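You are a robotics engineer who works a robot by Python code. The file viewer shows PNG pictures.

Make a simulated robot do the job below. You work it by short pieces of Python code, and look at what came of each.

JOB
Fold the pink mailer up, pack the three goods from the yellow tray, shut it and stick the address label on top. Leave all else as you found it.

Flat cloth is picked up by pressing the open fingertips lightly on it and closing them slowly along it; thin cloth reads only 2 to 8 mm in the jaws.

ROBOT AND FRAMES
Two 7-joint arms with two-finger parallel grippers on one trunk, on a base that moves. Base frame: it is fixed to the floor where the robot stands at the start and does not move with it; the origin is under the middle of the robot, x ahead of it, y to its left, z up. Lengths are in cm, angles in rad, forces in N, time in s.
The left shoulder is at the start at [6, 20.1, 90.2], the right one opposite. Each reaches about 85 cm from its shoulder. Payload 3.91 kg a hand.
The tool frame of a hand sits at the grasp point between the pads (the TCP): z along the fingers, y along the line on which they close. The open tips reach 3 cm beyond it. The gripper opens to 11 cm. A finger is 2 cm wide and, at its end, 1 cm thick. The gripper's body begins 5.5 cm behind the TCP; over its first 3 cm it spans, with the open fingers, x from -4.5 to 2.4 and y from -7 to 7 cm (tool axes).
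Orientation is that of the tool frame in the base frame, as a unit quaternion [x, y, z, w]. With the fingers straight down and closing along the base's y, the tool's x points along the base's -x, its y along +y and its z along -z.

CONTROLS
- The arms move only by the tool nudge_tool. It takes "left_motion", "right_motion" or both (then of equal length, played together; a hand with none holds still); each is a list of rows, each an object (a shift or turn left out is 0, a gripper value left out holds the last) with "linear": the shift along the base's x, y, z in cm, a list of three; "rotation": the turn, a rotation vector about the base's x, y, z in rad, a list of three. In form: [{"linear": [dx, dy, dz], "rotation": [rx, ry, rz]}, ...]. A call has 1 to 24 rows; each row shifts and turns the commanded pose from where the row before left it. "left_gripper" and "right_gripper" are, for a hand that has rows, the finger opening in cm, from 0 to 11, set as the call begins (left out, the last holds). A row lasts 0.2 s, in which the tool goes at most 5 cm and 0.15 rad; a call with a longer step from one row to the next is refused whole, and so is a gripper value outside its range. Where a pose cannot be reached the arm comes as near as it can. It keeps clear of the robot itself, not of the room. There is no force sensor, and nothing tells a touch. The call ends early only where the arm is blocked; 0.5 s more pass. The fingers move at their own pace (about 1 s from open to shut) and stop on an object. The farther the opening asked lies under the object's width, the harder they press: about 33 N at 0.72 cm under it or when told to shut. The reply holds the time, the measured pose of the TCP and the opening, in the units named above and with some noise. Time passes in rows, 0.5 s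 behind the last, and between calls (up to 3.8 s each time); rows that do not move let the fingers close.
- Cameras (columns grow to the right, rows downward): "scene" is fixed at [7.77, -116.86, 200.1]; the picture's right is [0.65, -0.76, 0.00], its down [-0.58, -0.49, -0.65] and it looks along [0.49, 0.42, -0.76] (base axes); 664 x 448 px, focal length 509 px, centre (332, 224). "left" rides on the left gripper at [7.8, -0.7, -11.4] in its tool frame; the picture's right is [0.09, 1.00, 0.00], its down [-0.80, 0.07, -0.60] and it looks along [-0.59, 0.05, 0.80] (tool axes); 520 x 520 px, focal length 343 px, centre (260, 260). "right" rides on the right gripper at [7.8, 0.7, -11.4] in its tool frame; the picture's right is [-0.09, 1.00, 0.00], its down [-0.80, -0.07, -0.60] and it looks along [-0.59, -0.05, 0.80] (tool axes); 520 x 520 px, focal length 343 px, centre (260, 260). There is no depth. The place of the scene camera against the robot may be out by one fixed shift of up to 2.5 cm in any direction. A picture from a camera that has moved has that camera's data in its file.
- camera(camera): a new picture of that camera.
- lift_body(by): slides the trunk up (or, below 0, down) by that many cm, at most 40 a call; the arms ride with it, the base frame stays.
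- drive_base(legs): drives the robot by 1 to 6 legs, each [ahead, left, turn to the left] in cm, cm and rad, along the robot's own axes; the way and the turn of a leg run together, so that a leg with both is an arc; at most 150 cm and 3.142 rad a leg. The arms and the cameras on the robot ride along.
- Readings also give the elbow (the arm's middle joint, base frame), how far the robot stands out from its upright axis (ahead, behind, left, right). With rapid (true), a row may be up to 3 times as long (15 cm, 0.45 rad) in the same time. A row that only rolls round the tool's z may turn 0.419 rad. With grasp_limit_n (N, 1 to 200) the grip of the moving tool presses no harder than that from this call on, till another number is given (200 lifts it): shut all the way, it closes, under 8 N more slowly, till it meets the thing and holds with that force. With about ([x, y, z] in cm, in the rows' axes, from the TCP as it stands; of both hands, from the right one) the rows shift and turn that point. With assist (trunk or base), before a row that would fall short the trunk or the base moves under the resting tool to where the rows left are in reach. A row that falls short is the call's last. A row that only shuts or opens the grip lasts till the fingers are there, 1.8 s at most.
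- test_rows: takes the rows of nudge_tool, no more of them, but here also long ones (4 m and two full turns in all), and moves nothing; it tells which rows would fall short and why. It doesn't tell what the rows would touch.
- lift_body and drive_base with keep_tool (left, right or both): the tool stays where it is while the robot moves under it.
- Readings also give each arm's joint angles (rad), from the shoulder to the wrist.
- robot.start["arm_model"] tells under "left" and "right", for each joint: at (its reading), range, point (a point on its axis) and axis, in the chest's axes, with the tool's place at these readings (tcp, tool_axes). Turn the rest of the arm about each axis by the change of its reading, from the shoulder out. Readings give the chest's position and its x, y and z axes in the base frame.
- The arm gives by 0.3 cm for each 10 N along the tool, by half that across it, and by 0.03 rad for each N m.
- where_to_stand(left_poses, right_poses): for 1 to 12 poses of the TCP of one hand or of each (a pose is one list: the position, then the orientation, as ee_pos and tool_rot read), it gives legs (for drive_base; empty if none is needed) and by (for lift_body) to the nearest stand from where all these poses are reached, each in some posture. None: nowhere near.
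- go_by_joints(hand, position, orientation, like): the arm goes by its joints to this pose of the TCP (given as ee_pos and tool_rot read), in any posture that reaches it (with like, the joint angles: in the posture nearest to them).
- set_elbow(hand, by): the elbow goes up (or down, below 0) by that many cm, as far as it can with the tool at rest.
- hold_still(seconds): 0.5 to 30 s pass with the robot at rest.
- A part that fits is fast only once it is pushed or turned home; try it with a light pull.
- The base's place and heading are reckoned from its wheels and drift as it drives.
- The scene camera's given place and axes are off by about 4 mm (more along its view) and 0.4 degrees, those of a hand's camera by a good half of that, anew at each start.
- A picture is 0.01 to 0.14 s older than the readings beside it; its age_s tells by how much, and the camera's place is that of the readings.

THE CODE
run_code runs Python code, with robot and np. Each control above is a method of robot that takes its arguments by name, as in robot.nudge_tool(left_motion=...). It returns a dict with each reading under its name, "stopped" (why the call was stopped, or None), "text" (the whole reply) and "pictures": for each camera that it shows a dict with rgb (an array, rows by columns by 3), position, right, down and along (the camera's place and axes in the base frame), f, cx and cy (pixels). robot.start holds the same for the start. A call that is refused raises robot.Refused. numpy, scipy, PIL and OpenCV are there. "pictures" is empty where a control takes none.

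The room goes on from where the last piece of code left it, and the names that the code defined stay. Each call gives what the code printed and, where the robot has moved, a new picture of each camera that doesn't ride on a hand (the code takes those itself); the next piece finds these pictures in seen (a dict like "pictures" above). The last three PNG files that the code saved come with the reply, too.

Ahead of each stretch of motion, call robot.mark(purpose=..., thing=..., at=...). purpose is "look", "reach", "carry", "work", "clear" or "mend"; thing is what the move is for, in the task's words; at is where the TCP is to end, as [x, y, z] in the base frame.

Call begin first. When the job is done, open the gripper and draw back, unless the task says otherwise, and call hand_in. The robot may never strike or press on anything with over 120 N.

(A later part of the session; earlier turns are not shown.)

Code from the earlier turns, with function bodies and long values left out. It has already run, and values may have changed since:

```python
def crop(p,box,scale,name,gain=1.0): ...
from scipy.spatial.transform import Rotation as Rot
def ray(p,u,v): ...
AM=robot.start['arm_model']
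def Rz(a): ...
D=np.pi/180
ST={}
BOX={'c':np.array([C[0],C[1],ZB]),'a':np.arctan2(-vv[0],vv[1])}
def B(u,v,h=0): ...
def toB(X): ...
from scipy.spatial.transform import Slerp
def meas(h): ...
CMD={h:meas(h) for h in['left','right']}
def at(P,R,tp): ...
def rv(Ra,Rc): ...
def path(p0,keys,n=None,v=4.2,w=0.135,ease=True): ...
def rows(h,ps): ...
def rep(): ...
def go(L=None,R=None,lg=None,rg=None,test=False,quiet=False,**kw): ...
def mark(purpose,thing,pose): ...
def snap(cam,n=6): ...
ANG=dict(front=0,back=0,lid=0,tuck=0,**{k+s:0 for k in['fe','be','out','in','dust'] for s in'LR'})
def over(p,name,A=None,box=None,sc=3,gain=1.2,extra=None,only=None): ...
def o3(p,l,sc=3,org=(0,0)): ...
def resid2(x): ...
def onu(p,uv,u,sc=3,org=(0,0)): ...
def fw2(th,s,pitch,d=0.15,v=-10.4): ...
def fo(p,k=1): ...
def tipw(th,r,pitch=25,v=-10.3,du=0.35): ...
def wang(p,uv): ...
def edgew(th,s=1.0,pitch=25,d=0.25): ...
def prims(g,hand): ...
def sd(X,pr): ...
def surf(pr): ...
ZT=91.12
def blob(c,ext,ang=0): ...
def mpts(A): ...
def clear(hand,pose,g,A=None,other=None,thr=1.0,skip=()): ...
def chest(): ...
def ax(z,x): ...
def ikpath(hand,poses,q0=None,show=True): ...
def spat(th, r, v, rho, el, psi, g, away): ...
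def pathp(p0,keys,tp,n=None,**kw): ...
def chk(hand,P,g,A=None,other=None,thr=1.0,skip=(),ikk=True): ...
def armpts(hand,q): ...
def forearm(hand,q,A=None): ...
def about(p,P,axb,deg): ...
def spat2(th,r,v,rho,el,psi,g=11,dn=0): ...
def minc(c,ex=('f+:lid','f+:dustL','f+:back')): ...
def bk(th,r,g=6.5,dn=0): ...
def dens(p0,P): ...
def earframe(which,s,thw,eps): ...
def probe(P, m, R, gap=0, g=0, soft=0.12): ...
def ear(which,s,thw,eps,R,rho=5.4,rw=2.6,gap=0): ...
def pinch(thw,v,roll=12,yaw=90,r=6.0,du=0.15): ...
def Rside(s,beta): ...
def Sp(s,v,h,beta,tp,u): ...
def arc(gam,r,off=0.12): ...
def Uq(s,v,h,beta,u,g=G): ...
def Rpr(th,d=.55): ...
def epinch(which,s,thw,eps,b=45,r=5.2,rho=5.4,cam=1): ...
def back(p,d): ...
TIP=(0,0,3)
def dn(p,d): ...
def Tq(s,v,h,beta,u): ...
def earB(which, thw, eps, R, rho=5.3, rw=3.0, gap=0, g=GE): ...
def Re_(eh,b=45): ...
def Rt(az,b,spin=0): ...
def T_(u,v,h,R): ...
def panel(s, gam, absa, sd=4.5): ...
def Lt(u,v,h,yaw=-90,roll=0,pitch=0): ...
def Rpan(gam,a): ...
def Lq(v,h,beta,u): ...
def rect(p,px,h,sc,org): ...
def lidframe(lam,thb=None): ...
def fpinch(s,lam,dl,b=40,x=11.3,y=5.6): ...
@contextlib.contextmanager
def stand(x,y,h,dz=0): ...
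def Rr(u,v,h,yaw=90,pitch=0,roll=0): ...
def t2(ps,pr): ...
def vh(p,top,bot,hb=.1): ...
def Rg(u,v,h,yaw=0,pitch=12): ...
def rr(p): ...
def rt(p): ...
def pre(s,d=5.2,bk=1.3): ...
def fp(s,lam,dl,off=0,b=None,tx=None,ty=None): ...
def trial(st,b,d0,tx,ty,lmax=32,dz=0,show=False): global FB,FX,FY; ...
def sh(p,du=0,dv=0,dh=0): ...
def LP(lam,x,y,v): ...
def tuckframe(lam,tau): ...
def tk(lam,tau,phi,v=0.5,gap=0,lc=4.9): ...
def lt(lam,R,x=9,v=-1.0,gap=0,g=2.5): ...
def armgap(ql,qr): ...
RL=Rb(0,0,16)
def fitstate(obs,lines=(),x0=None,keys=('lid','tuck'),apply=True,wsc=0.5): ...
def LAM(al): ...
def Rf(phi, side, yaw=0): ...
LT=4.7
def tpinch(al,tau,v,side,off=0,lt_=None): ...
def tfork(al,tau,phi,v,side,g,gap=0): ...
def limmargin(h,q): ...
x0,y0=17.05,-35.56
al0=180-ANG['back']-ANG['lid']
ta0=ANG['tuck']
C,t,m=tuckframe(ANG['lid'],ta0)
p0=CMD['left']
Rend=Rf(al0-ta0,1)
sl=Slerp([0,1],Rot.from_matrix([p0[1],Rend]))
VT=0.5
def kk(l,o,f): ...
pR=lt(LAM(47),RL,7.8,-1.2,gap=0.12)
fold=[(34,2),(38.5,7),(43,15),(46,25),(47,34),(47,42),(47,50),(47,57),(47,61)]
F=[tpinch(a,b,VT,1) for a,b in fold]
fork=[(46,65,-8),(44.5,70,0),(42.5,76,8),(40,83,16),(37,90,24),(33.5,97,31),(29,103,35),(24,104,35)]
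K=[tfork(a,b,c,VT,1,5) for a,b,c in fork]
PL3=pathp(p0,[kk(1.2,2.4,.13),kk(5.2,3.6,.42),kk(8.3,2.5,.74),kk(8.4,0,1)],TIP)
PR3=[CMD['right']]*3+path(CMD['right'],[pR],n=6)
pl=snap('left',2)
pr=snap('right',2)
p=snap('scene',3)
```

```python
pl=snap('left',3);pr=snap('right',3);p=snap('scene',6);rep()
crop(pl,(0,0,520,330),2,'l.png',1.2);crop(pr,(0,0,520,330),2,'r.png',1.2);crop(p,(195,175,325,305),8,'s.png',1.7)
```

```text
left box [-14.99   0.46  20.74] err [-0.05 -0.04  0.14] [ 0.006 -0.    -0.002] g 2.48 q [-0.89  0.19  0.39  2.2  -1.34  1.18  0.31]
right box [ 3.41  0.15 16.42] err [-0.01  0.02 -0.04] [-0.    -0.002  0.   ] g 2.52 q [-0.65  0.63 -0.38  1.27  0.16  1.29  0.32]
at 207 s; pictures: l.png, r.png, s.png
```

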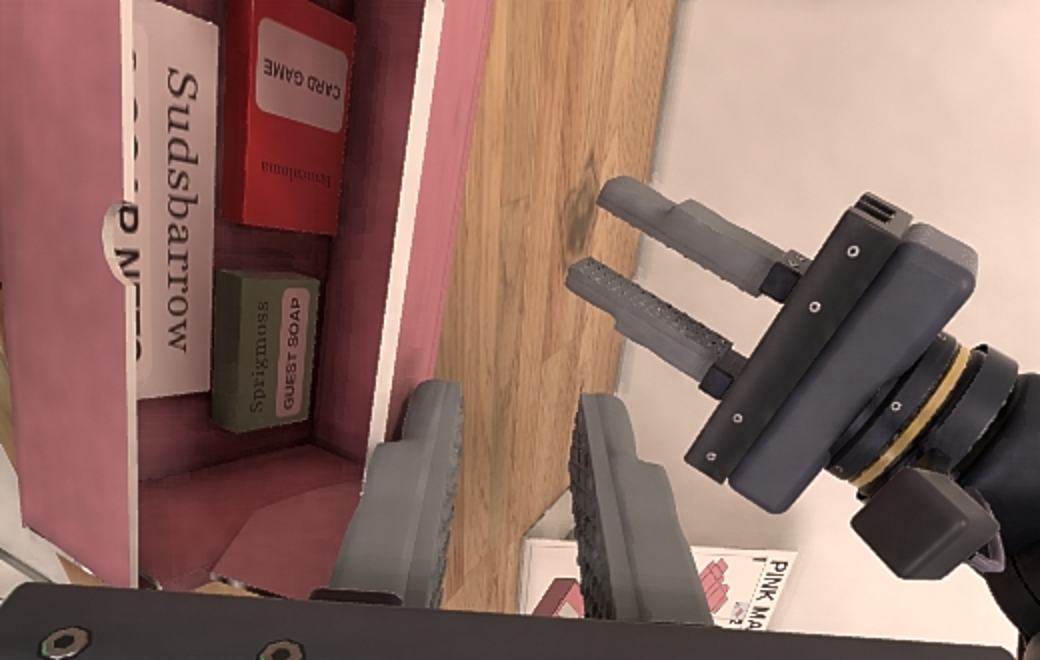

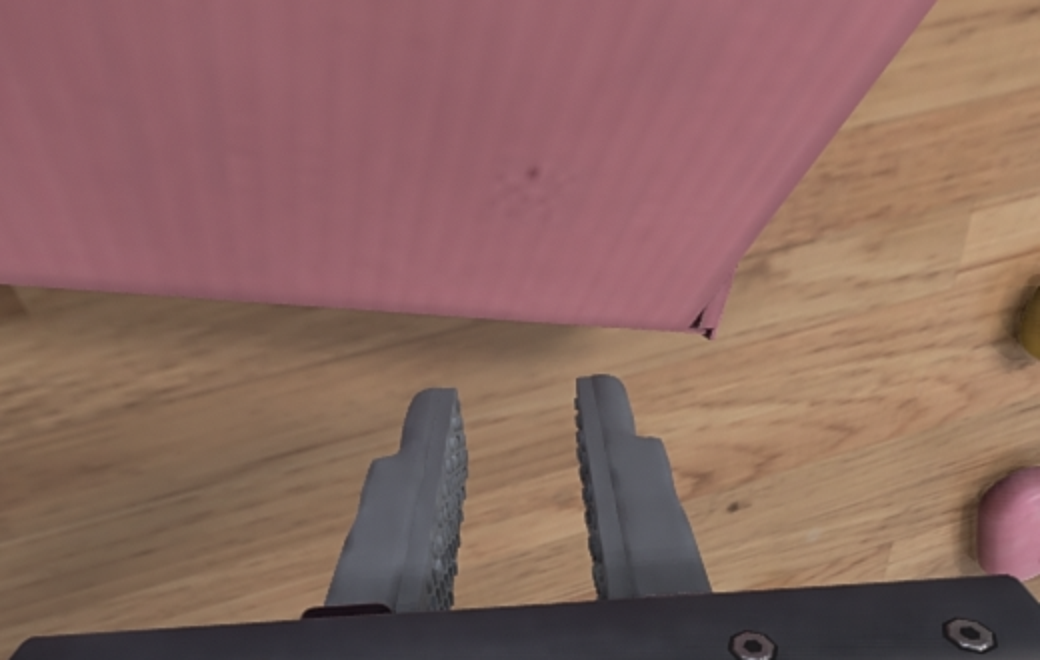

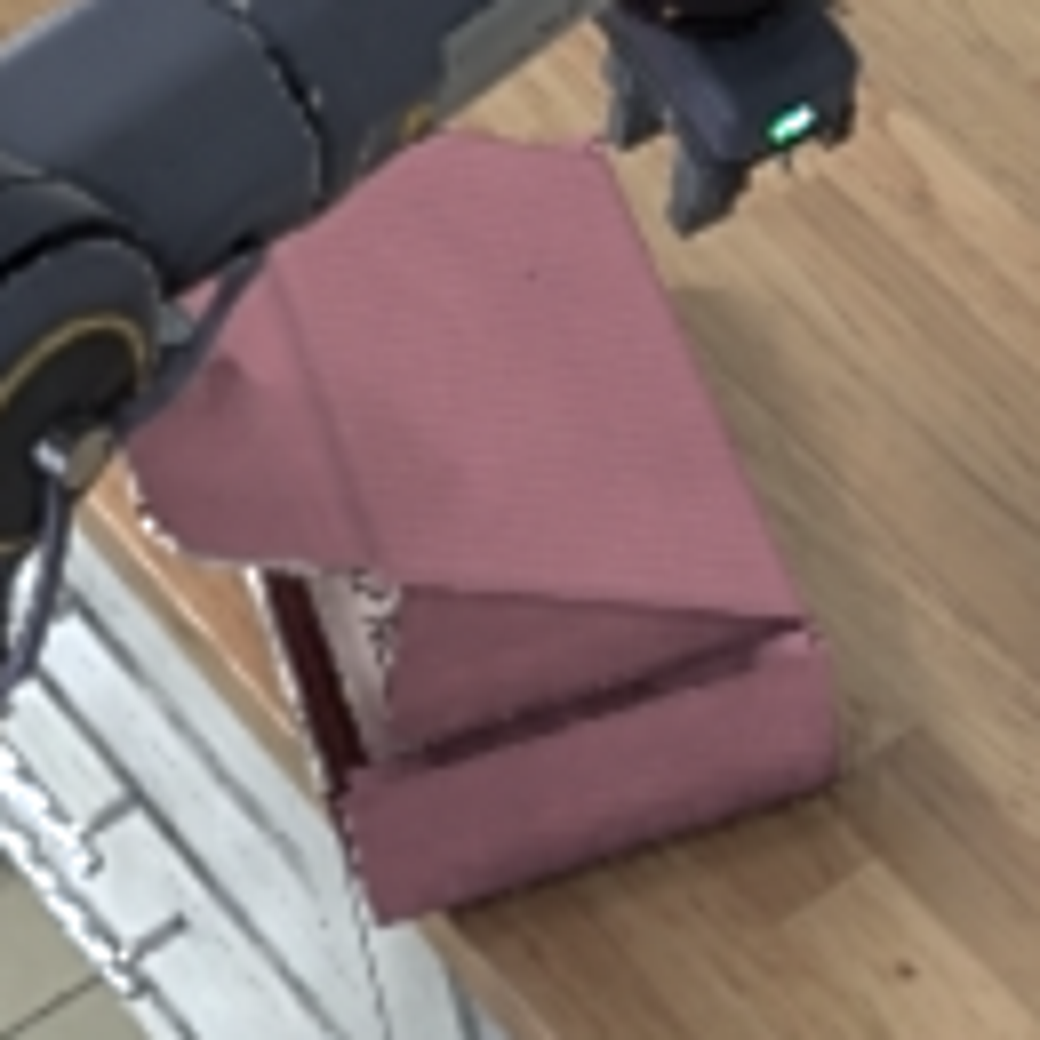

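```python
BOXprev={k:np.copy(v) for k,v in BOX.items()}
obs=o3(pr,[((690,329),('lid',3)),((714,339),(7.75,11.87,7.45))],2)
obs+=o3(pl,[((312,443),(7.55,-10.95,0)),((213,578),('dustR',5)),((126,203),('front',6)),((131,283),('front',2)),((24,524),(-7.77,-11.45,-.1))],2)
obs+=o3(p,[((385,578),('lid',1)),((803,620),('lid',0)),((382,925),(-7.75,-11.87,-.2)),((838,778),(7.75,-11.87,-.2)),((600,143),(7.75,11.87,7.45))],8,(195,175))
ln=[(pl,(435/2,0),(('tuck',3),('tuck',4))),(pl,(377/2,440/2),(('tuck',3),('tuck',4))),(pr,(0,284/2),(('lid',0),('lid',3))),(pr,(935/2,0),(('lid',2),('lid',3))),(pl,(127/2,0),(('front',1),('front',7))),(pl,(135/2,580/2),(('front',1),('front',7)))]
fitstate(obs,ln,x0=[-6,-2,-.25,55,5,90,86],keys=('lid','tuck','back','front'))
over(pl,'l.png',ANG,box=(0,0,520,330),sc=2);over(pr,'r.png',ANG,box=(0,0,520,330),sc=2);over(p,'s.png',ANG,box=(195,175,325,305),sc=8,gain=1.7)
rep();print(BOX,180-ANG['back']-ANG['lid'])
T,R=meas('left');C,t,m=tuckframe(ANG['lid'],ANG['tuck']);print(C,t)
for c in[(1,-2.25,3),(-1,-2.25,3),(1,-2.75,.7),(-1,-2.75,.7)]:
    X=toB(T+R@np.array(c));print(c,X.round(2),'l',round((X-C)@t,2),'off',round((X-C)@m,2))
n_=np.array([.985,-.170,0])
for c in[(-7.75,-11.87),(-7.75,11.87),(0,0),(7.75,-11.87)]: print(c,B(*c,0).round(1),'from edge',round(B(*c,0)@n_-55,1))
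o,d=ray(p,195+430/8,175+918/8);X=o+d*(ZT-o[2])/d[2];print('edge',X,X@n_)
```

```text
fit [-5.4840e+00 -2.2000e-02 -2.5200e-01  5.7032e+01  5.7430e+00  9.0258e+01
  8.4491e+01] res [-0.17 -0.01  0.13 -0.05  0.17 -0.12  0.08 -0.03  0.06 -0.   -0.03  0.04
 -0.01 -0.19 -0.01  0.12  0.12  0.12 -0.16  0.25  0.02  0.23  0.06 -0.16
 -0.    0.   -0.14  0.   -0.05  0.01]
left box [-9.33 -1.9  20.74] err [-0.04 -0.05  0.14] [ 0.005  0.001 -0.002] g 2.48 q [-0.89  0.19  0.39  2.2  -1.34  1.18  0.31]
right box [ 8.57  2.39 16.42] err [-0.01  0.02 -0.04] [ 0.    -0.002  0.   ] g 2.52 q [-0.65  0.63 -0.38  1.27  0.16  1.29  0.32]
{'c': array([ 57.7321715 , -45.82517135,  91.33      ]), 'a': np.float64(-0.4837732269468379)} 32.70993664532992
[-4.87741687  0.         15.11466308] [-0.89126981  0.          0.45347341]
(1, -2.25, 3) [-8.16 -0.55 17.29] l 3.91 off 0.45
(-1, -2.25, 3) [-7.67 -2.49 17.28] l 3.47 off 0.67
(1, -2.75, 0.7) [-10.33  -1.11  18.02] l 6.18 off 0.11
(-1, -2.75, 0.7) [-9.84 -3.05 18.01] l 5.73 off 0.33
(-7.75, -11.87) [ 45.4 -52.7  91.3] from edge -1.4
(-7.75, 11.87) [ 56.4 -31.7  91.3] from edge 5.9
(0, 0) [ 57.7 -45.8  91.3] from edge 9.7
(7.75, -11.87) [ 59.1 -59.9  91.3] from edge 13.4
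edge [ 47.13877226 -53.47025056  91.12      ] 55.52163327481006
at 207 s; pictures: l.png, r.png, s.png
```

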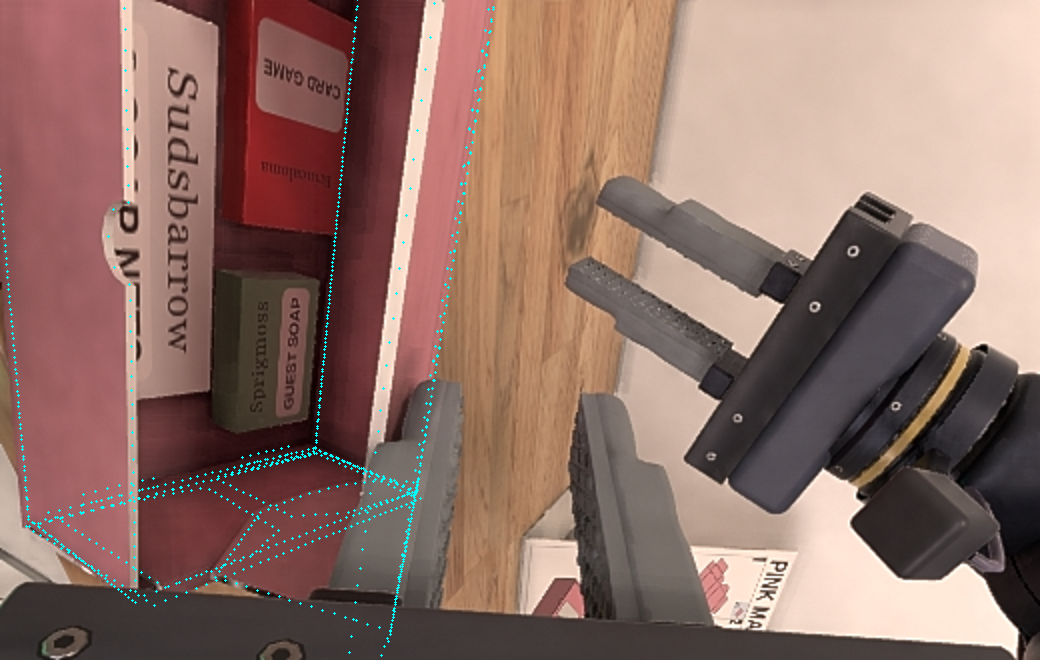

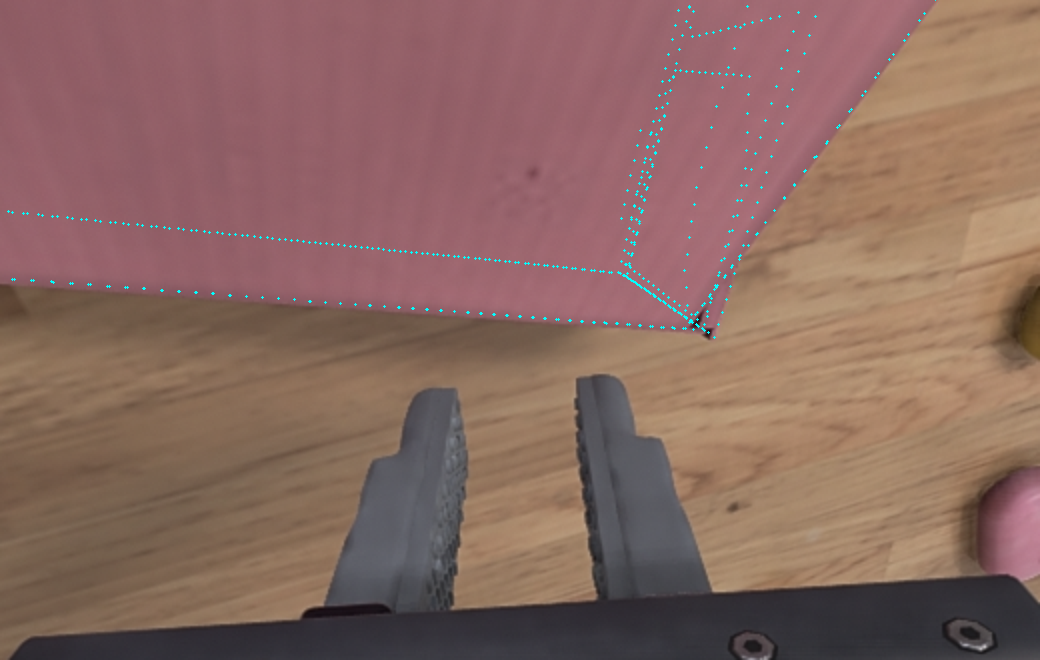

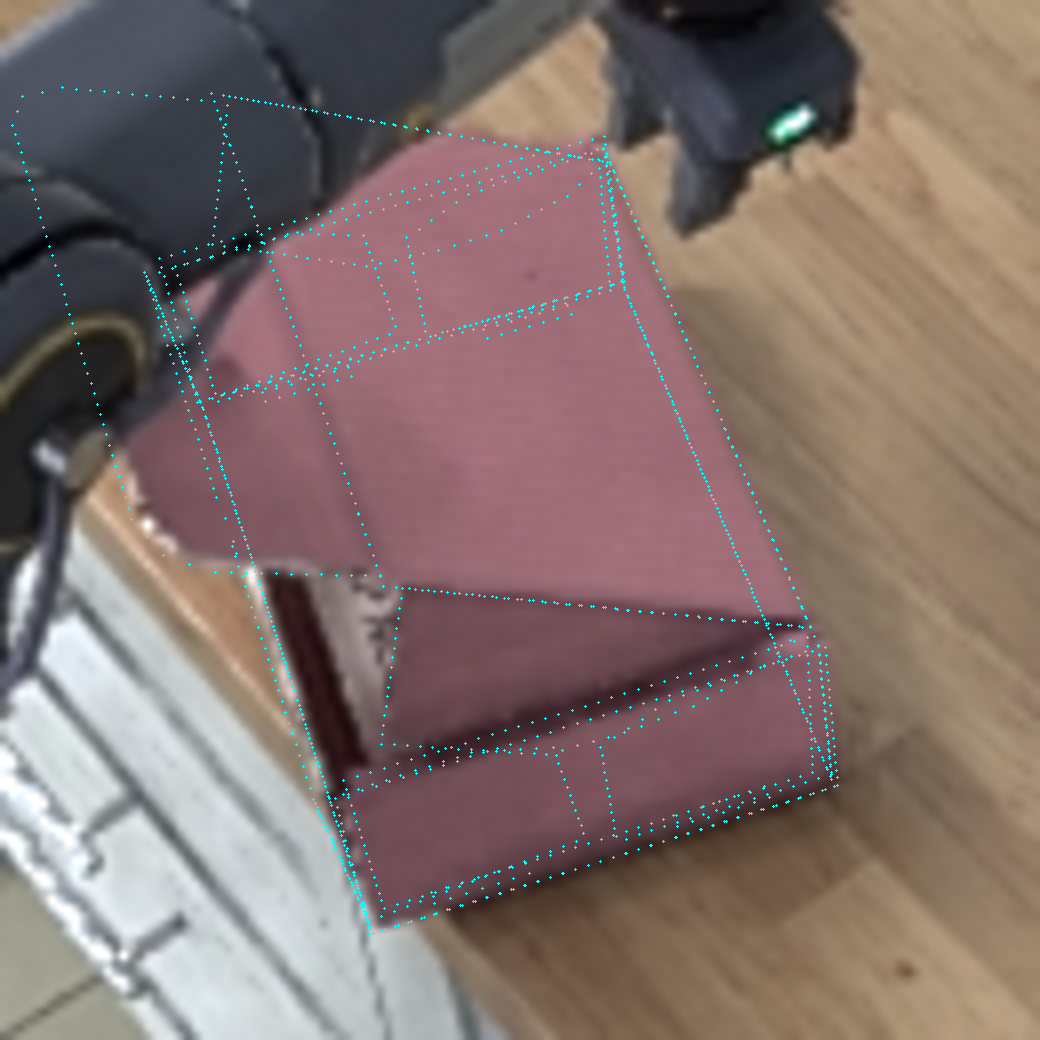

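```python
RW=CMD['right'][1].copy()
XR,VR=9.0,1.0
def rt(al,gap=-0.2,x=None,v=None,R=None): return lt(LAM(al),RW if R is None else R,XR if x is None else x,VR if v is None else v,gap=gap)
al0=180-ANG['back']-ANG['lid']
PR4=path(CMD['right'],[sh(rt(al0,1.2),2.0,0,.3),rt(al0,0.5)],n=4)+[rt(31.5),rt(30.6)]
for p_ in PR4: print(toB(p_[0]).round(2),end=' ')
print()
chk('right',PR4,2.5,None,other=(CMD['left'],2.5),thr=1.0)
print(armgap(np.array(ST['left_joint angles']),ikpath('right',PR4)[-1][0]))
mark('mend','lid of the pink mailer',PR4[-1])
go(None,PR4)
_=robot.camera(camera='left')
ANG.update(lid=LAM(30.6),tuck=1.4)
pl=snap('left',2);pr=snap('right',2);p=snap('scene',3)
over(pl,'l.png',ANG,box=(0,0,520,330),sc=2);over(pr,'r.png',ANG,box=(0,0,520,330),sc=2);over(p,'s.png',ANG,box=(195,175,325,305),sc=8,gain=1.7)
```

```text
[ 6.96  2.31 16.67] [ 4.34  2.24 16.77] [ 2.19  2.22 16.45] [ 1.1   2.23 15.89] [ 0.58  2.36 15.17] [ 0.49  2.45 15.08] 
3 0.0 [-0.8   0.48 -0.39  1.54  0.12  1.17  0.43] {'f+:lid': 0.9, 'f-:lid': 0.5}
4 0.0 [-0.81  0.48 -0.39  1.57  0.12  1.14  0.43] {'f+:lid': 0.0, 'f-:lid': -0.2, 'cam:HAND': 1.7}
5 0.0 [-0.81  0.49 -0.39  1.57  0.12  1.14  0.44] {'f+:lid': -0.0, 'f-:lid': -0.3, 'cam:HAND': 1.5}
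19.6
t 208.3 chest [17.0, -35.55, 103.32]
left box [-9.2  -1.97 20.69] err [ 0.09 -0.12  0.09] [ 0.004  0.002 -0.003] g 2.52 q [-0.89  0.19  0.38  2.2  -1.35  1.18  0.32]
right box [ 0.51  2.43 15.3 ] err [ 0.02 -0.03  0.22] [-0.002 -0.003  0.   ] g 2.53 q [-0.8   0.48 -0.38  1.57  0.11  1.14  0.44]
at 208 s; pictures: scene, l.png, r.png, s.png
```

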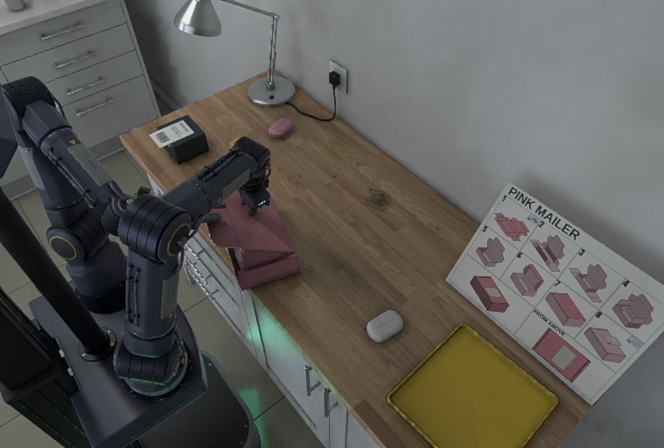

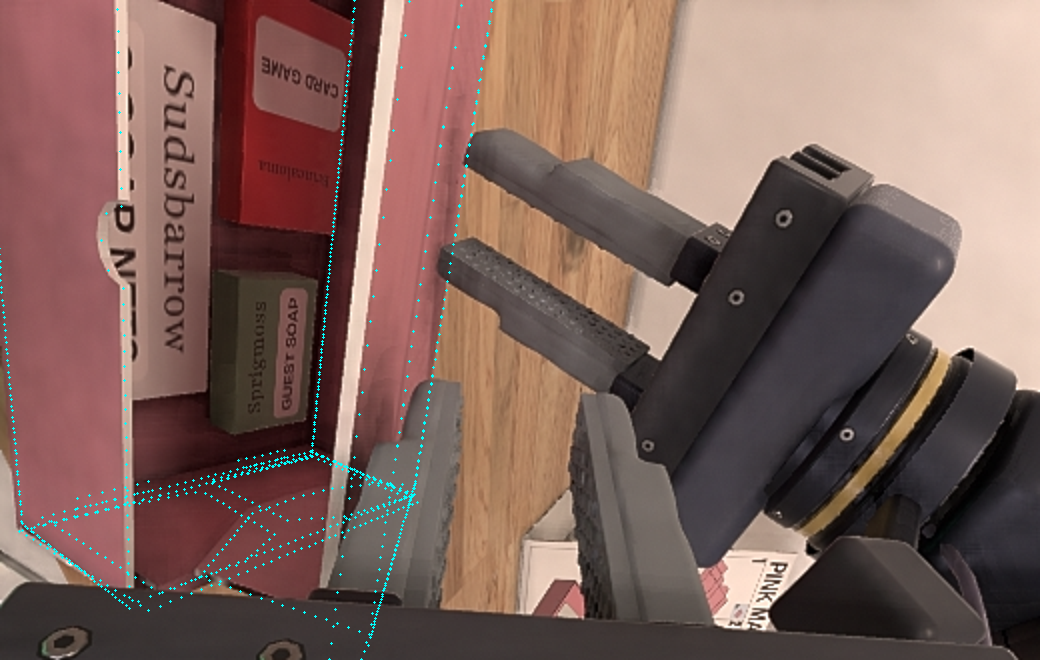

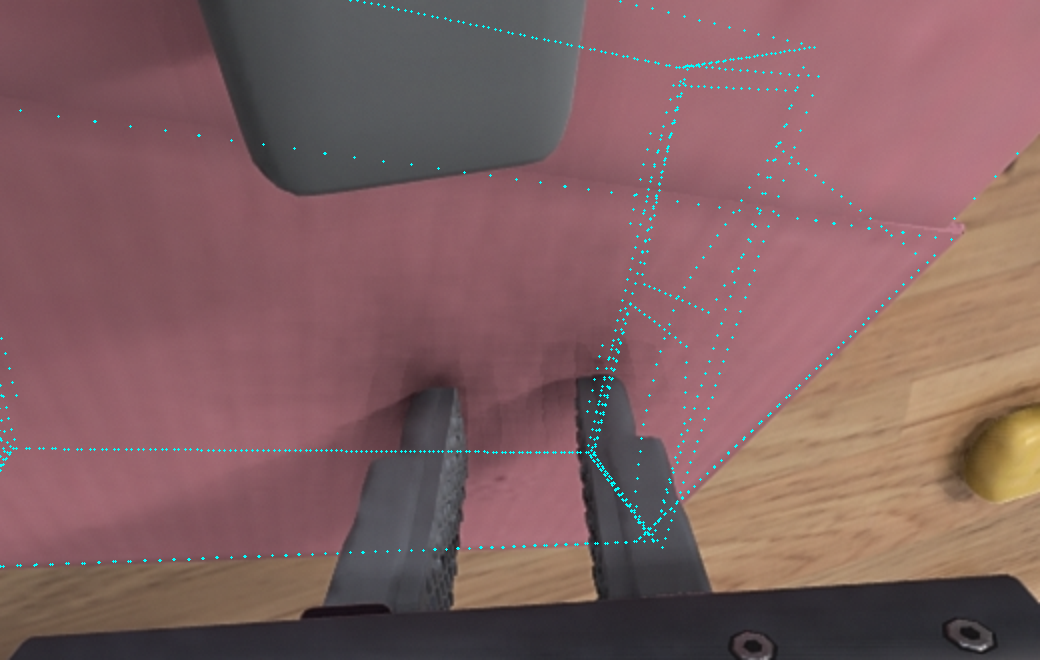

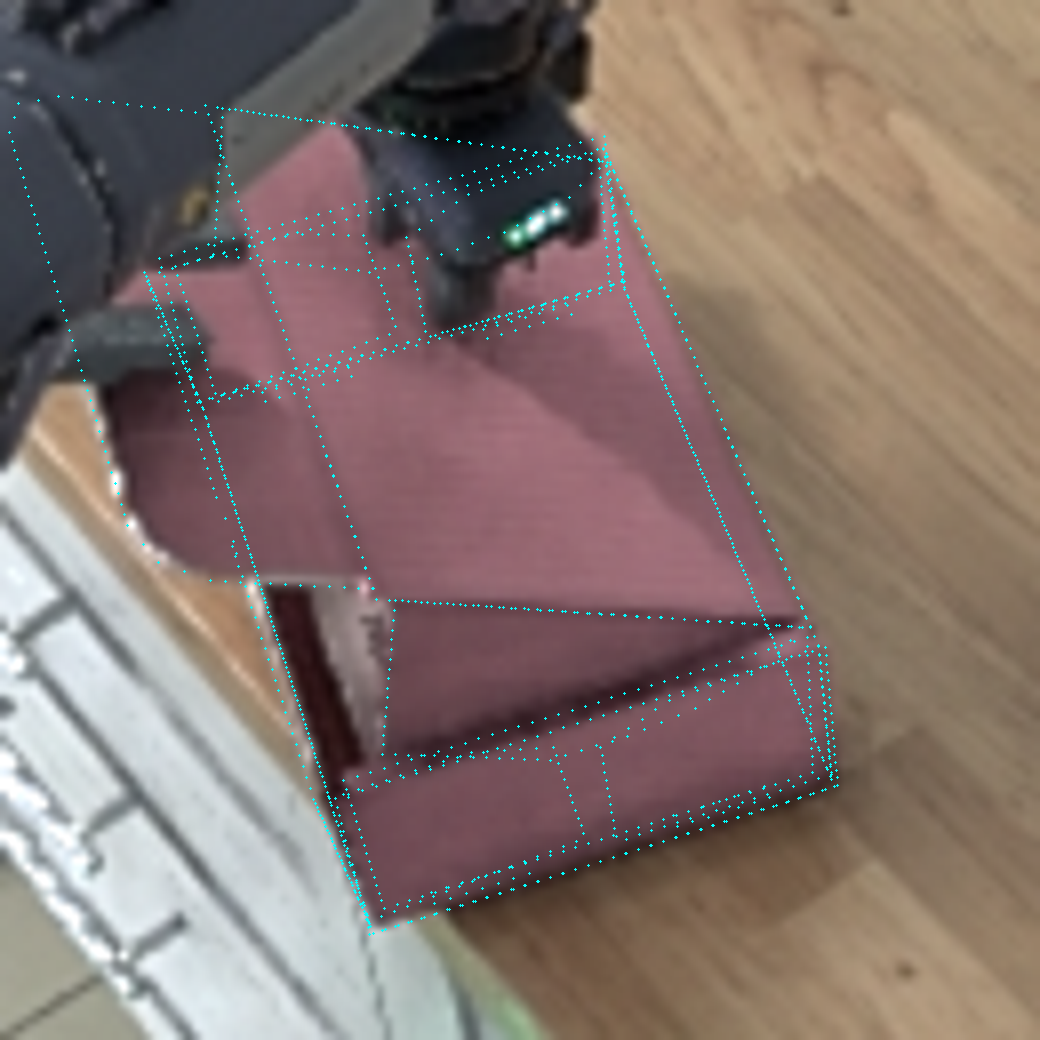

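```python
pl=snap('left',4);pr=snap('right',4)
crop(pl,(0,0,260,330),4,'l.png',1.25);crop(pr,(260,0,520,300),4,'r.png',1.25)
```

```text
at 208 s; pictures: l.png, r.png
```

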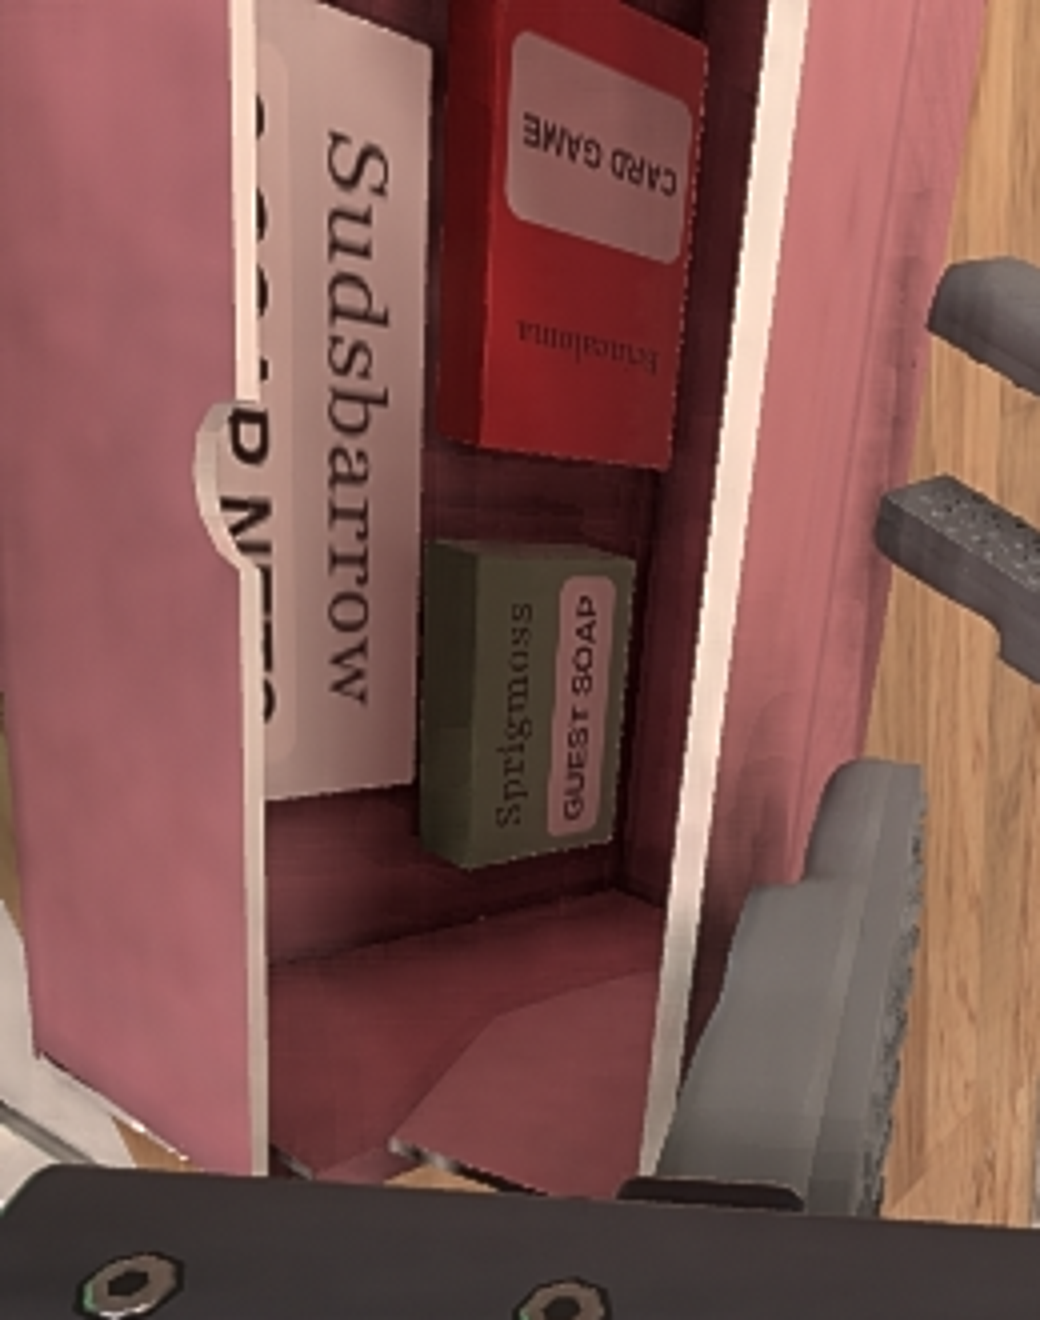

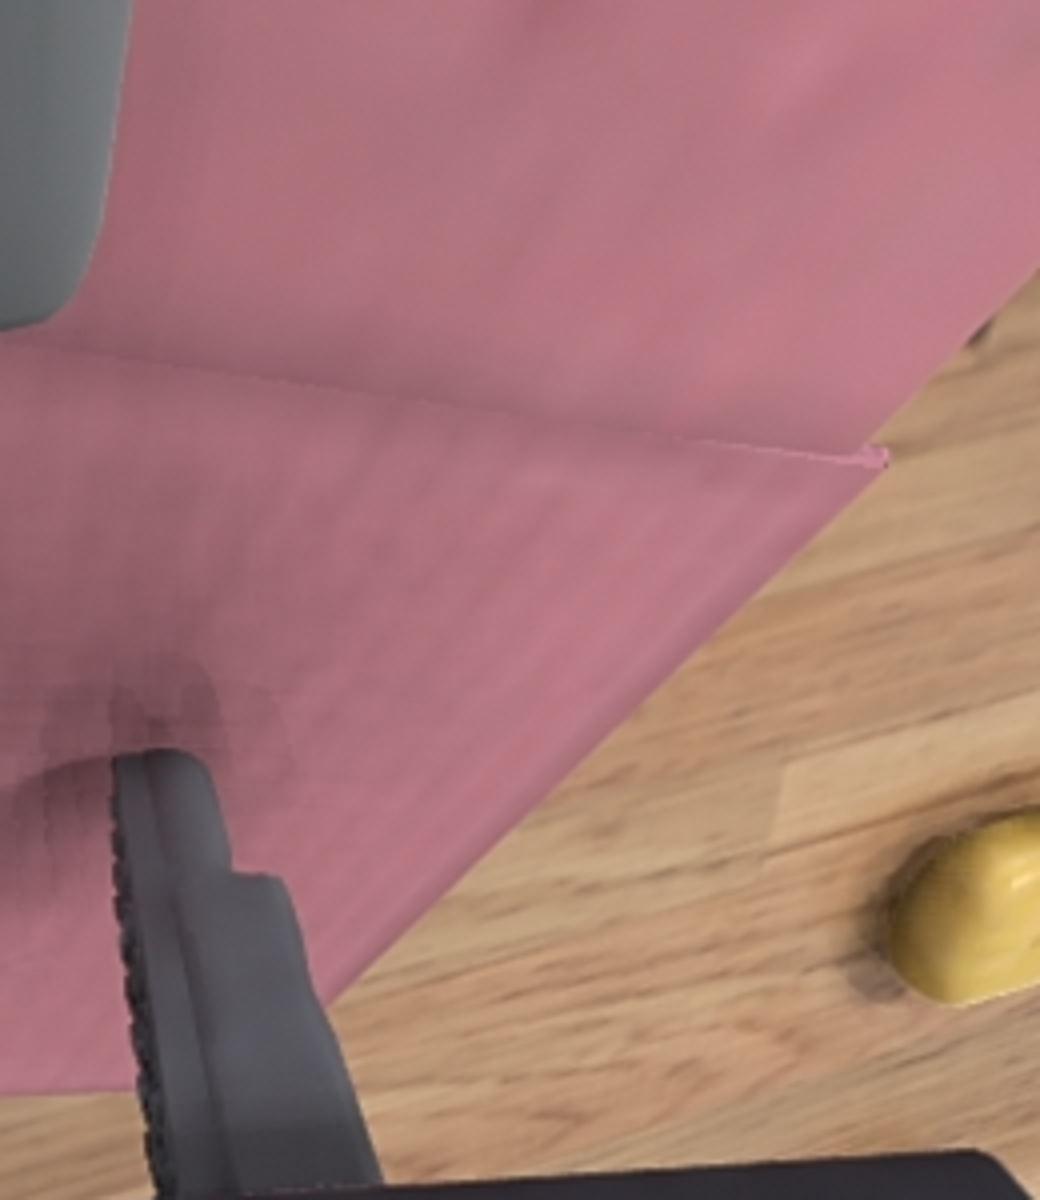

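```python
obs=o3(pr,[((882,462),('lid',2))],4,(260,0))
obs+=o3(pl,[((622,888),(7.55,-10.95,0)),((395,1145),('dustR',5)),((246,403),('front',6)),((252,567),('front',2)),((38,1053),(-7.77,-11.45,-.1))],4)
ln=[(pl,(788/4,0),(('tuck',3),('tuck',4))),(pl,(675/4,1000/4),(('tuck',3),('tuck',4))),(pr,(260,1093/4),(('lid',0),('lid',3))),(pr,(260+333/4,1000/4),(('lid',2),('lid',3))),(pr,(260+100/4,357/4),(('lid',1),('lid',2))),(pl,(243/4,0),(('front',1),('front',7))),(pl,(260/4,1150/4),(('front',1),('front',7)))]
fitstate(obs,ln,keys=('lid','tuck','front'))
al0=180-ANG['back']-ANG['lid'];ta0=ANG['tuck'];print(al0,ta0,BOX)
LS,VS=4.5,8.75
def spinch(al,tau,v=None,l=None,o=0,roll=0):
    C,t,m=tuckframe(LAM(al),tau);z=np.array([0,-1.,0]);x=-tuckframe(LAM(al),tau+roll)[1]
    return T_(*(C+(LS if l is None else l)*t+o*m+np.array([0,VS if v is None else v,0])),Rz(BOX['a'])@np.array([x,np.cross(z,x),z]).T)
C,t,m=tuckframe(ANG['lid'],ta0)
p0=CMD['left'];X=toB(p0[0]+3*p0[1][:,2]);print('tip l',(X-C)@t,'off',(X-C)@m,'v',X[1])
pe=spinch(al0,ta0);sl=Slerp([0,1],Rot.from_matrix([p0[1],pe[1]]));print(np.linalg.norm(rv(p0[1],pe[1]))/D)
def kk(l,o,v,f): return T_(*(C+l*t+o*m+np.array([0,v,0])),sl(f).as_matrix())
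PL5=pathp(p0,[kk(4.9,3.5,0.8,.12),kk(5.2,3.6,7.5,.42),kk(5.0,3.0,11.8,.66),kk(4.6,0.5,12.0,.88),kk(4.5,0,10.8,1)],TIP,w=0.142)+[pe]
print(len(PL5))
for p_ in PL5:
    X=toB(p_[0]+3*p_[1][:,2]);print(np.round([(X-C)@t,(X-C)@m,X[1]],1),end=' ')
print()
chk('left',PL5,2.5,None,other=(CMD['right'],2.5),thr=1.0)
print(np.round([x[0] for x in ikpath('left',PL5)],2))
```

```text
fit [-4.8000e-02  1.1300e-01  2.0000e-03  5.9429e+01  1.9990e+00  8.5297e+01] res [-0.12  0.05  0.03 -0.11 -0.    0.07  0.02  0.03 -0.02  0.04 -0.1  -0.19
 -0.    0.   -0.05  0.12  0.02 -0.04  0.04]
30.313165421831336 1.9993601851080331 {'c': array([ 57.74208911, -45.70302649,  91.33      ]), 'a': np.float64(-0.48155546325194976)}
tip l 3.4834878747486413 off 3.2454613771219822 v -1.2996222107568955
102.66550658325316
15
[ 4.1  3.4 -0.5] [4.9 3.5 0.9] [5.3 3.4 2.5] [5.4 3.5 4.3] [5.2 3.6 6.1] [5.2 3.6 7.8] [5.2 3.5 9.5] [ 5.1  3.3 11.1] [ 5.   3.  11.8] [ 4.9  2.2 12. ] [ 4.7  1.1 12.1] [ 4.6  0.4 11.9] [ 4.5  0.1 11.3] [ 4.5  0.  10.8] [ 4.5 -0.   8.8] 
0 0.0 [-0.85  0.08  0.38  2.26 -1.35  1.05  0.26] {'f-:tuck': 0.6, 'f+:HAND': 1.5}
1 0.0 [-0.77 -0.1   0.33  2.34 -1.32  0.8   0.13] {'f-:tuck': 0.7, 'f+:HAND': 2.2}
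2 0.0 [-0.72 -0.25  0.2   2.4  -1.25  0.53 -0.09] {'f-:tuck': 0.7}
3 0.0 [-0.79 -0.35 -0.07  2.43 -1.02  0.32 -0.51] {'f-:tuck': 0.7}
4 0.0 [-1.14 -0.47 -0.54  2.41 -0.75  0.29 -1.01] {'f-:tuck': 0.7}
5 0.0 [-1.42 -0.66 -0.85  2.36 -0.66  0.4  -1.29] {'f-:tuck': 0.7}
14 0.0 [-1.99 -1.44 -1.39  1.89 -0.24  1.18 -2.26] {}
[[-0.85  0.08  0.38  2.26 -1.35  1.05  0.26]
 [-0.77 -0.1   0.33  2.34 -1.32  0.8   0.13]
 [-0.72 -0.25  0.2   2.4  -1.25  0.53 -0.09]
 [-0.79 -0.35 -0.07  2.43 -1.02  0.32 -0.51]
 [-1.14 -0.47 -0.54  2.41 -0.75  0.29 -1.01]
 [-1.42 -0.66 -0.85  2.36 -0.66  0.4  -1.29]
 [-1.56 -0.88 -1.    2.29 -0.63  0.56 -1.49]
 [-1.66 -1.06 -1.07  2.2  -0.59  0.72 -1.65]
 [-1.73 -1.2  -1.11  2.12 -0.55  0.86 -1.77]
 [-1.79 -1.31 -1.15  2.05 -0.51  0.98 -1.88]
 [-1.85 -1.41 -1.19  1.99 -0.47  1.09 -1.97]
 [-1.89 -1.44 -1.27  1.92 -0.36  1.17 -2.11]
 [-1.94 -1.43 -1.34  1.87 -0.27  1.22 -2.22]
 [-1.97 -1.44 -1.38  1.84 -0.23  1.25 -2.27]
 [-1.99 -1.44 -1.39  1.89 -0.24  1.18 -2.26]]
at 208 s; pictures: none, as the robot has not moved
```

```python
VT=0.3
C,t,m=tuckframe(ANG['lid'],ta0)
p0=CMD['left'];pe=tpinch(al0,ta0,VT,1);sl=Slerp([0,1],Rot.from_matrix([p0[1],pe[1]]))
PL5=[kk(4.6,3.45,-1.1,.12),kk(6.8,3.5,-.7,.4),kk(8.1,2.6,-.3,.65),kk(8.25,0.9,0.1,.88),kk(7.6,0.05,VT,1),kk(5.8,0,VT,1),pe]
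print([round(float(np.linalg.norm(b[0]-a[0])),1) for a,b in zip([p0]+PL5,PL5)])
chk('left',PL5,2.5,None,other=(CMD['right'],2.5),thr=1.0)
import contextlib
@contextlib.contextmanager
def boxat(c,a):
    old=dict(BOX);BOX['c']=np.array(c,float);BOX['a']=a
    try: yield
    finally: BOX.update(old)
c0,a0=BOX['c'].copy(),BOX['a'];c1,a1=np.array([66.4,-47.0,91.33]),-0.235
steps=[(.08,30.8,2),(.25,32,3),(.46,34.5,6),(.67,38,11),(.85,42,19),(.96,45.5,29),(1,47.5,39),(1,48,47.5),(1,48,55.5),(1,48,62),(1,48,65)]
FL=[];FR=[]
for f,a,b in steps:
    with boxat(c0+f*(c1-c0),a0+f*(a1-a0)):
        FL.append(tpinch(a,b,VT,1));FR.append(rt(a,gap=-0.05))
        print(f,a,b,clear('left',FL[-1],.2,{'lid':LAM(a),'tuck':b},skip=('tuck',)),clear('right',FR[-1],2.5,{'lid':LAM(a),'tuck':b},other=(FL[-1],.2)))
print([round(float(np.linalg.norm(rv(a[1],b[1]))),3) for a,b in zip([pe]+FL,FL)])
Q=np.array([x[0] for x in ikpath('left',PL5+FL)]);print(Q[[3,6,10,-1]].round(2))
print(ikpath('right',FR)[-1])
print(robot.test_rows(left_motion=rows('left',PL5+FL),right_motion=rows('right',[CMD['right']]*7+FR))['text'])
```

```text
[1.2, 2.3, 1.7, 1.8, 1.1, 1.8, 1.1]
0 0.0 [-0.89  0.14  0.4   2.22 -1.32  1.16  0.28] {'f-:tuck': 0.6, 'f+:HAND': 1.4}
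1 0.0 [-0.89  0.02  0.42  2.27 -1.27  1.11  0.19] {'f+:HAND': 1.8}
6 0.0 [-0.83 -0.04  0.35  2.45 -1.48  0.85  0.28] {}
0.08 30.8 2 {} {'f+:lid': 0.5, 'f-:lid': 0.1}
0.25 32 3 {} {'f+:lid': 0.5, 'f-:lid': 0.1}
0.46 34.5 6 {} {'f+:lid': 0.5, 'f-:lid': 0.1}
0.67 38 11 {} {'f+:lid': 0.6, 'f-:lid': 0.1}
0.85 42 19 {} {'f+:lid': 0.6, 'f-:lid': 0.1}
0.96 45.5 29 {} {'f+:lid': 0.7, 'f-:lid': 0.1}
1 47.5 39 {} {'f+:lid': 0.7, 'f-:lid': 0.1}
1 48 47.5 {} {'f+:lid': 0.6, 'f-:lid': 0.1}
1 48 55.5 {} {'f+:lid': 0.6, 'f-:lid': 0.1}
1 48 62 {} {'f+:lid': 0.6, 'f-:lid': 0.1}
1 48 65 {} {'f+:lid': 0.6, 'f-:lid': 0.1}
[0.021, 0.042, 0.053, 0.058, 0.083, 0.117, 0.14, 0.14, 0.14, 0.113, 0.052]
[[-0.89 -0.12  0.41  2.41 -1.27  0.96  0.15]
 [-0.83 -0.04  0.35  2.45 -1.48  0.85  0.28]
 [-0.78  0.17  0.29  2.26 -1.57  0.98  0.34]
 [-0.84  0.85  0.03  2.34 -2.41  1.89  1.22]]
(array([-0.63879976,  0.74241261, -0.3585467 ,  1.08326753,  0.1741709 ,
        1.36970978,  0.35801716]), np.float64(0.0009063758242344438))
every row is in reach
at 208 s; pictures: scene
```

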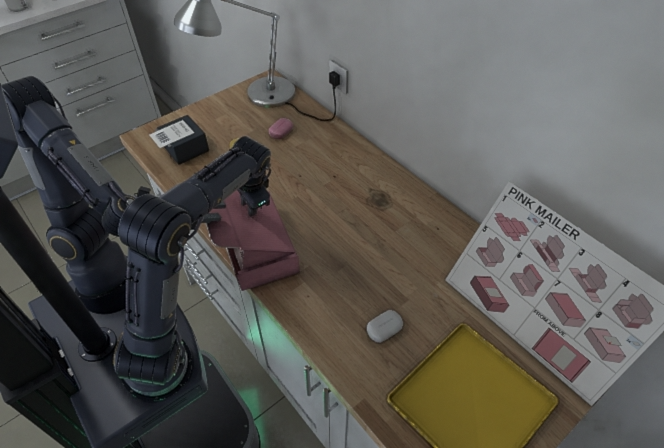

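```python
mark('mend','tuck flap of the pink mailer',PL5[-1])
go(PL5)
_=robot.camera(camera='left')
pl=snap('left',2);pr=snap('right',2);p=snap('scene',3)
over(pl,'l.png',ANG,box=(0,0,520,330),sc=2);over(pr,'r.png',ANG,box=(0,0,520,330),sc=2);over(p,'s.png',ANG,box=(195,175,325,305),sc=8,gain=1.7)
```

```text
t 210.2 chest [16.98, -35.51, 103.32]
left box [-12.09   0.26  18.32] err [-0.11 -0.04  0.08] [-0.002  0.001 -0.003] g 2.52 q [-0.83 -0.04  0.35  2.46 -1.48  0.85  0.27]
right box [ 0.34  2.29 15.24] err [-0.2  -0.05  0.16] [ 0.    -0.002  0.   ] g 2.52 q [-0.8   0.48 -0.38  1.57  0.11  1.14  0.44]
at 210 s; pictures: scene, l.png, r.png, s.png
```

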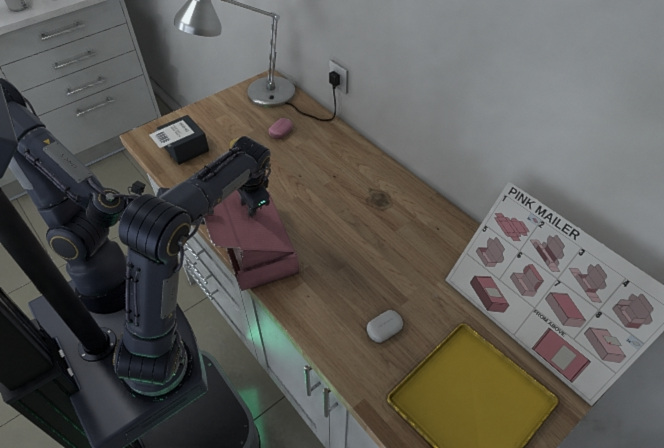

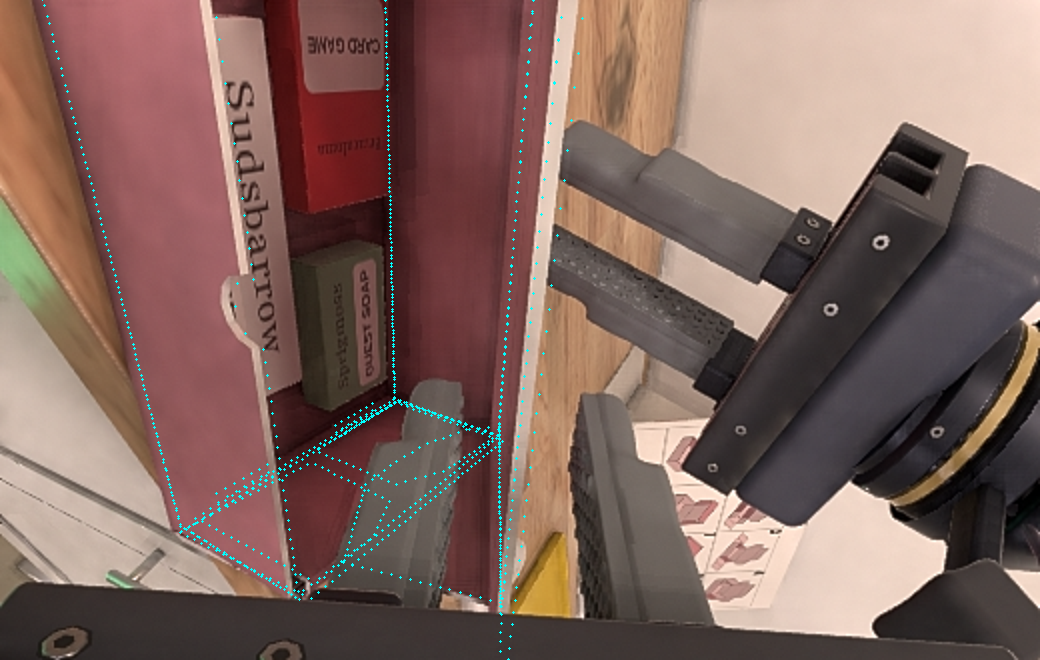

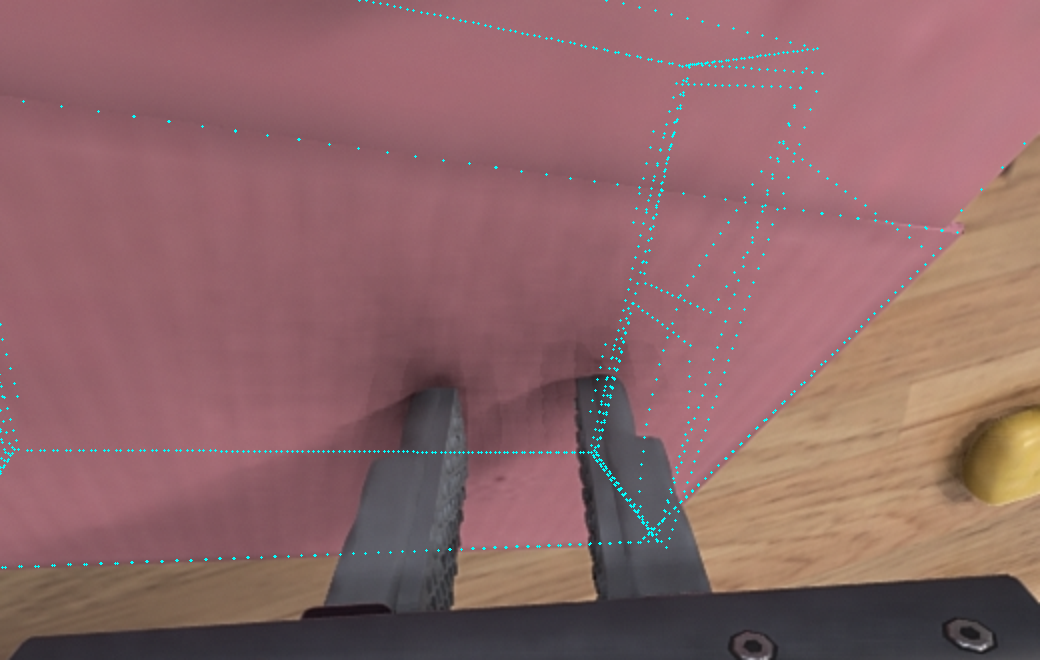

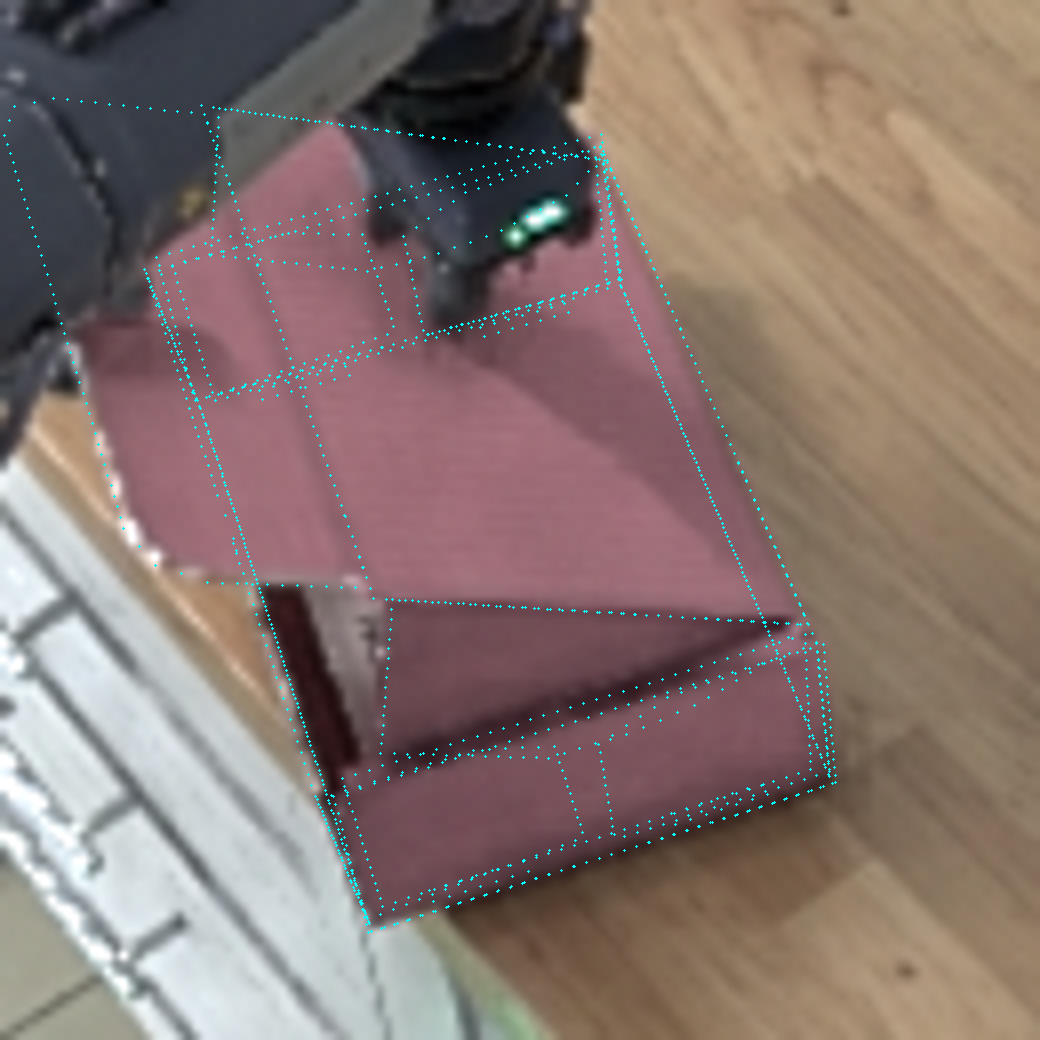

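```python
mark('work','tuck flap of the pink mailer',FL[-1])
go([CMD['left']]+FL,[CMD['right']]+FR,lg=0)
BOX['c']=c1.copy();BOX['a']=a1;ANG.update(lid=LAM(48),tuck=65)
_=robot.camera(camera='left')
pl=snap('left',2);pr=snap('right',2);p=snap('scene',3)
over(pl,'l.png',ANG,box=(0,0,520,330),sc=2);over(pr,'r.png',ANG,box=(0,0,520,330),sc=2);over(p,'s.png',ANG,box=(210,155,340,285),sc=8,gain=1.7)
```

```text
t 213.7 chest [16.92, -35.64, 103.27]
left box [-1.22  0.64 15.89] err [-0.03 -0.15  0.02] [-0.002  0.011 -0.003] g 0.19 q [-0.86  0.84  0.02  2.34 -2.4   1.87  1.23]
right box [10.27  5.71 17.41] err [ 0.01 -0.06  0.08] [ 0.001 -0.004 -0.   ] g 2.52 q [-0.65  0.74 -0.38  1.09  0.18  1.37  0.35]
at 214 s; pictures: scene, l.png, r.png, s.png
```

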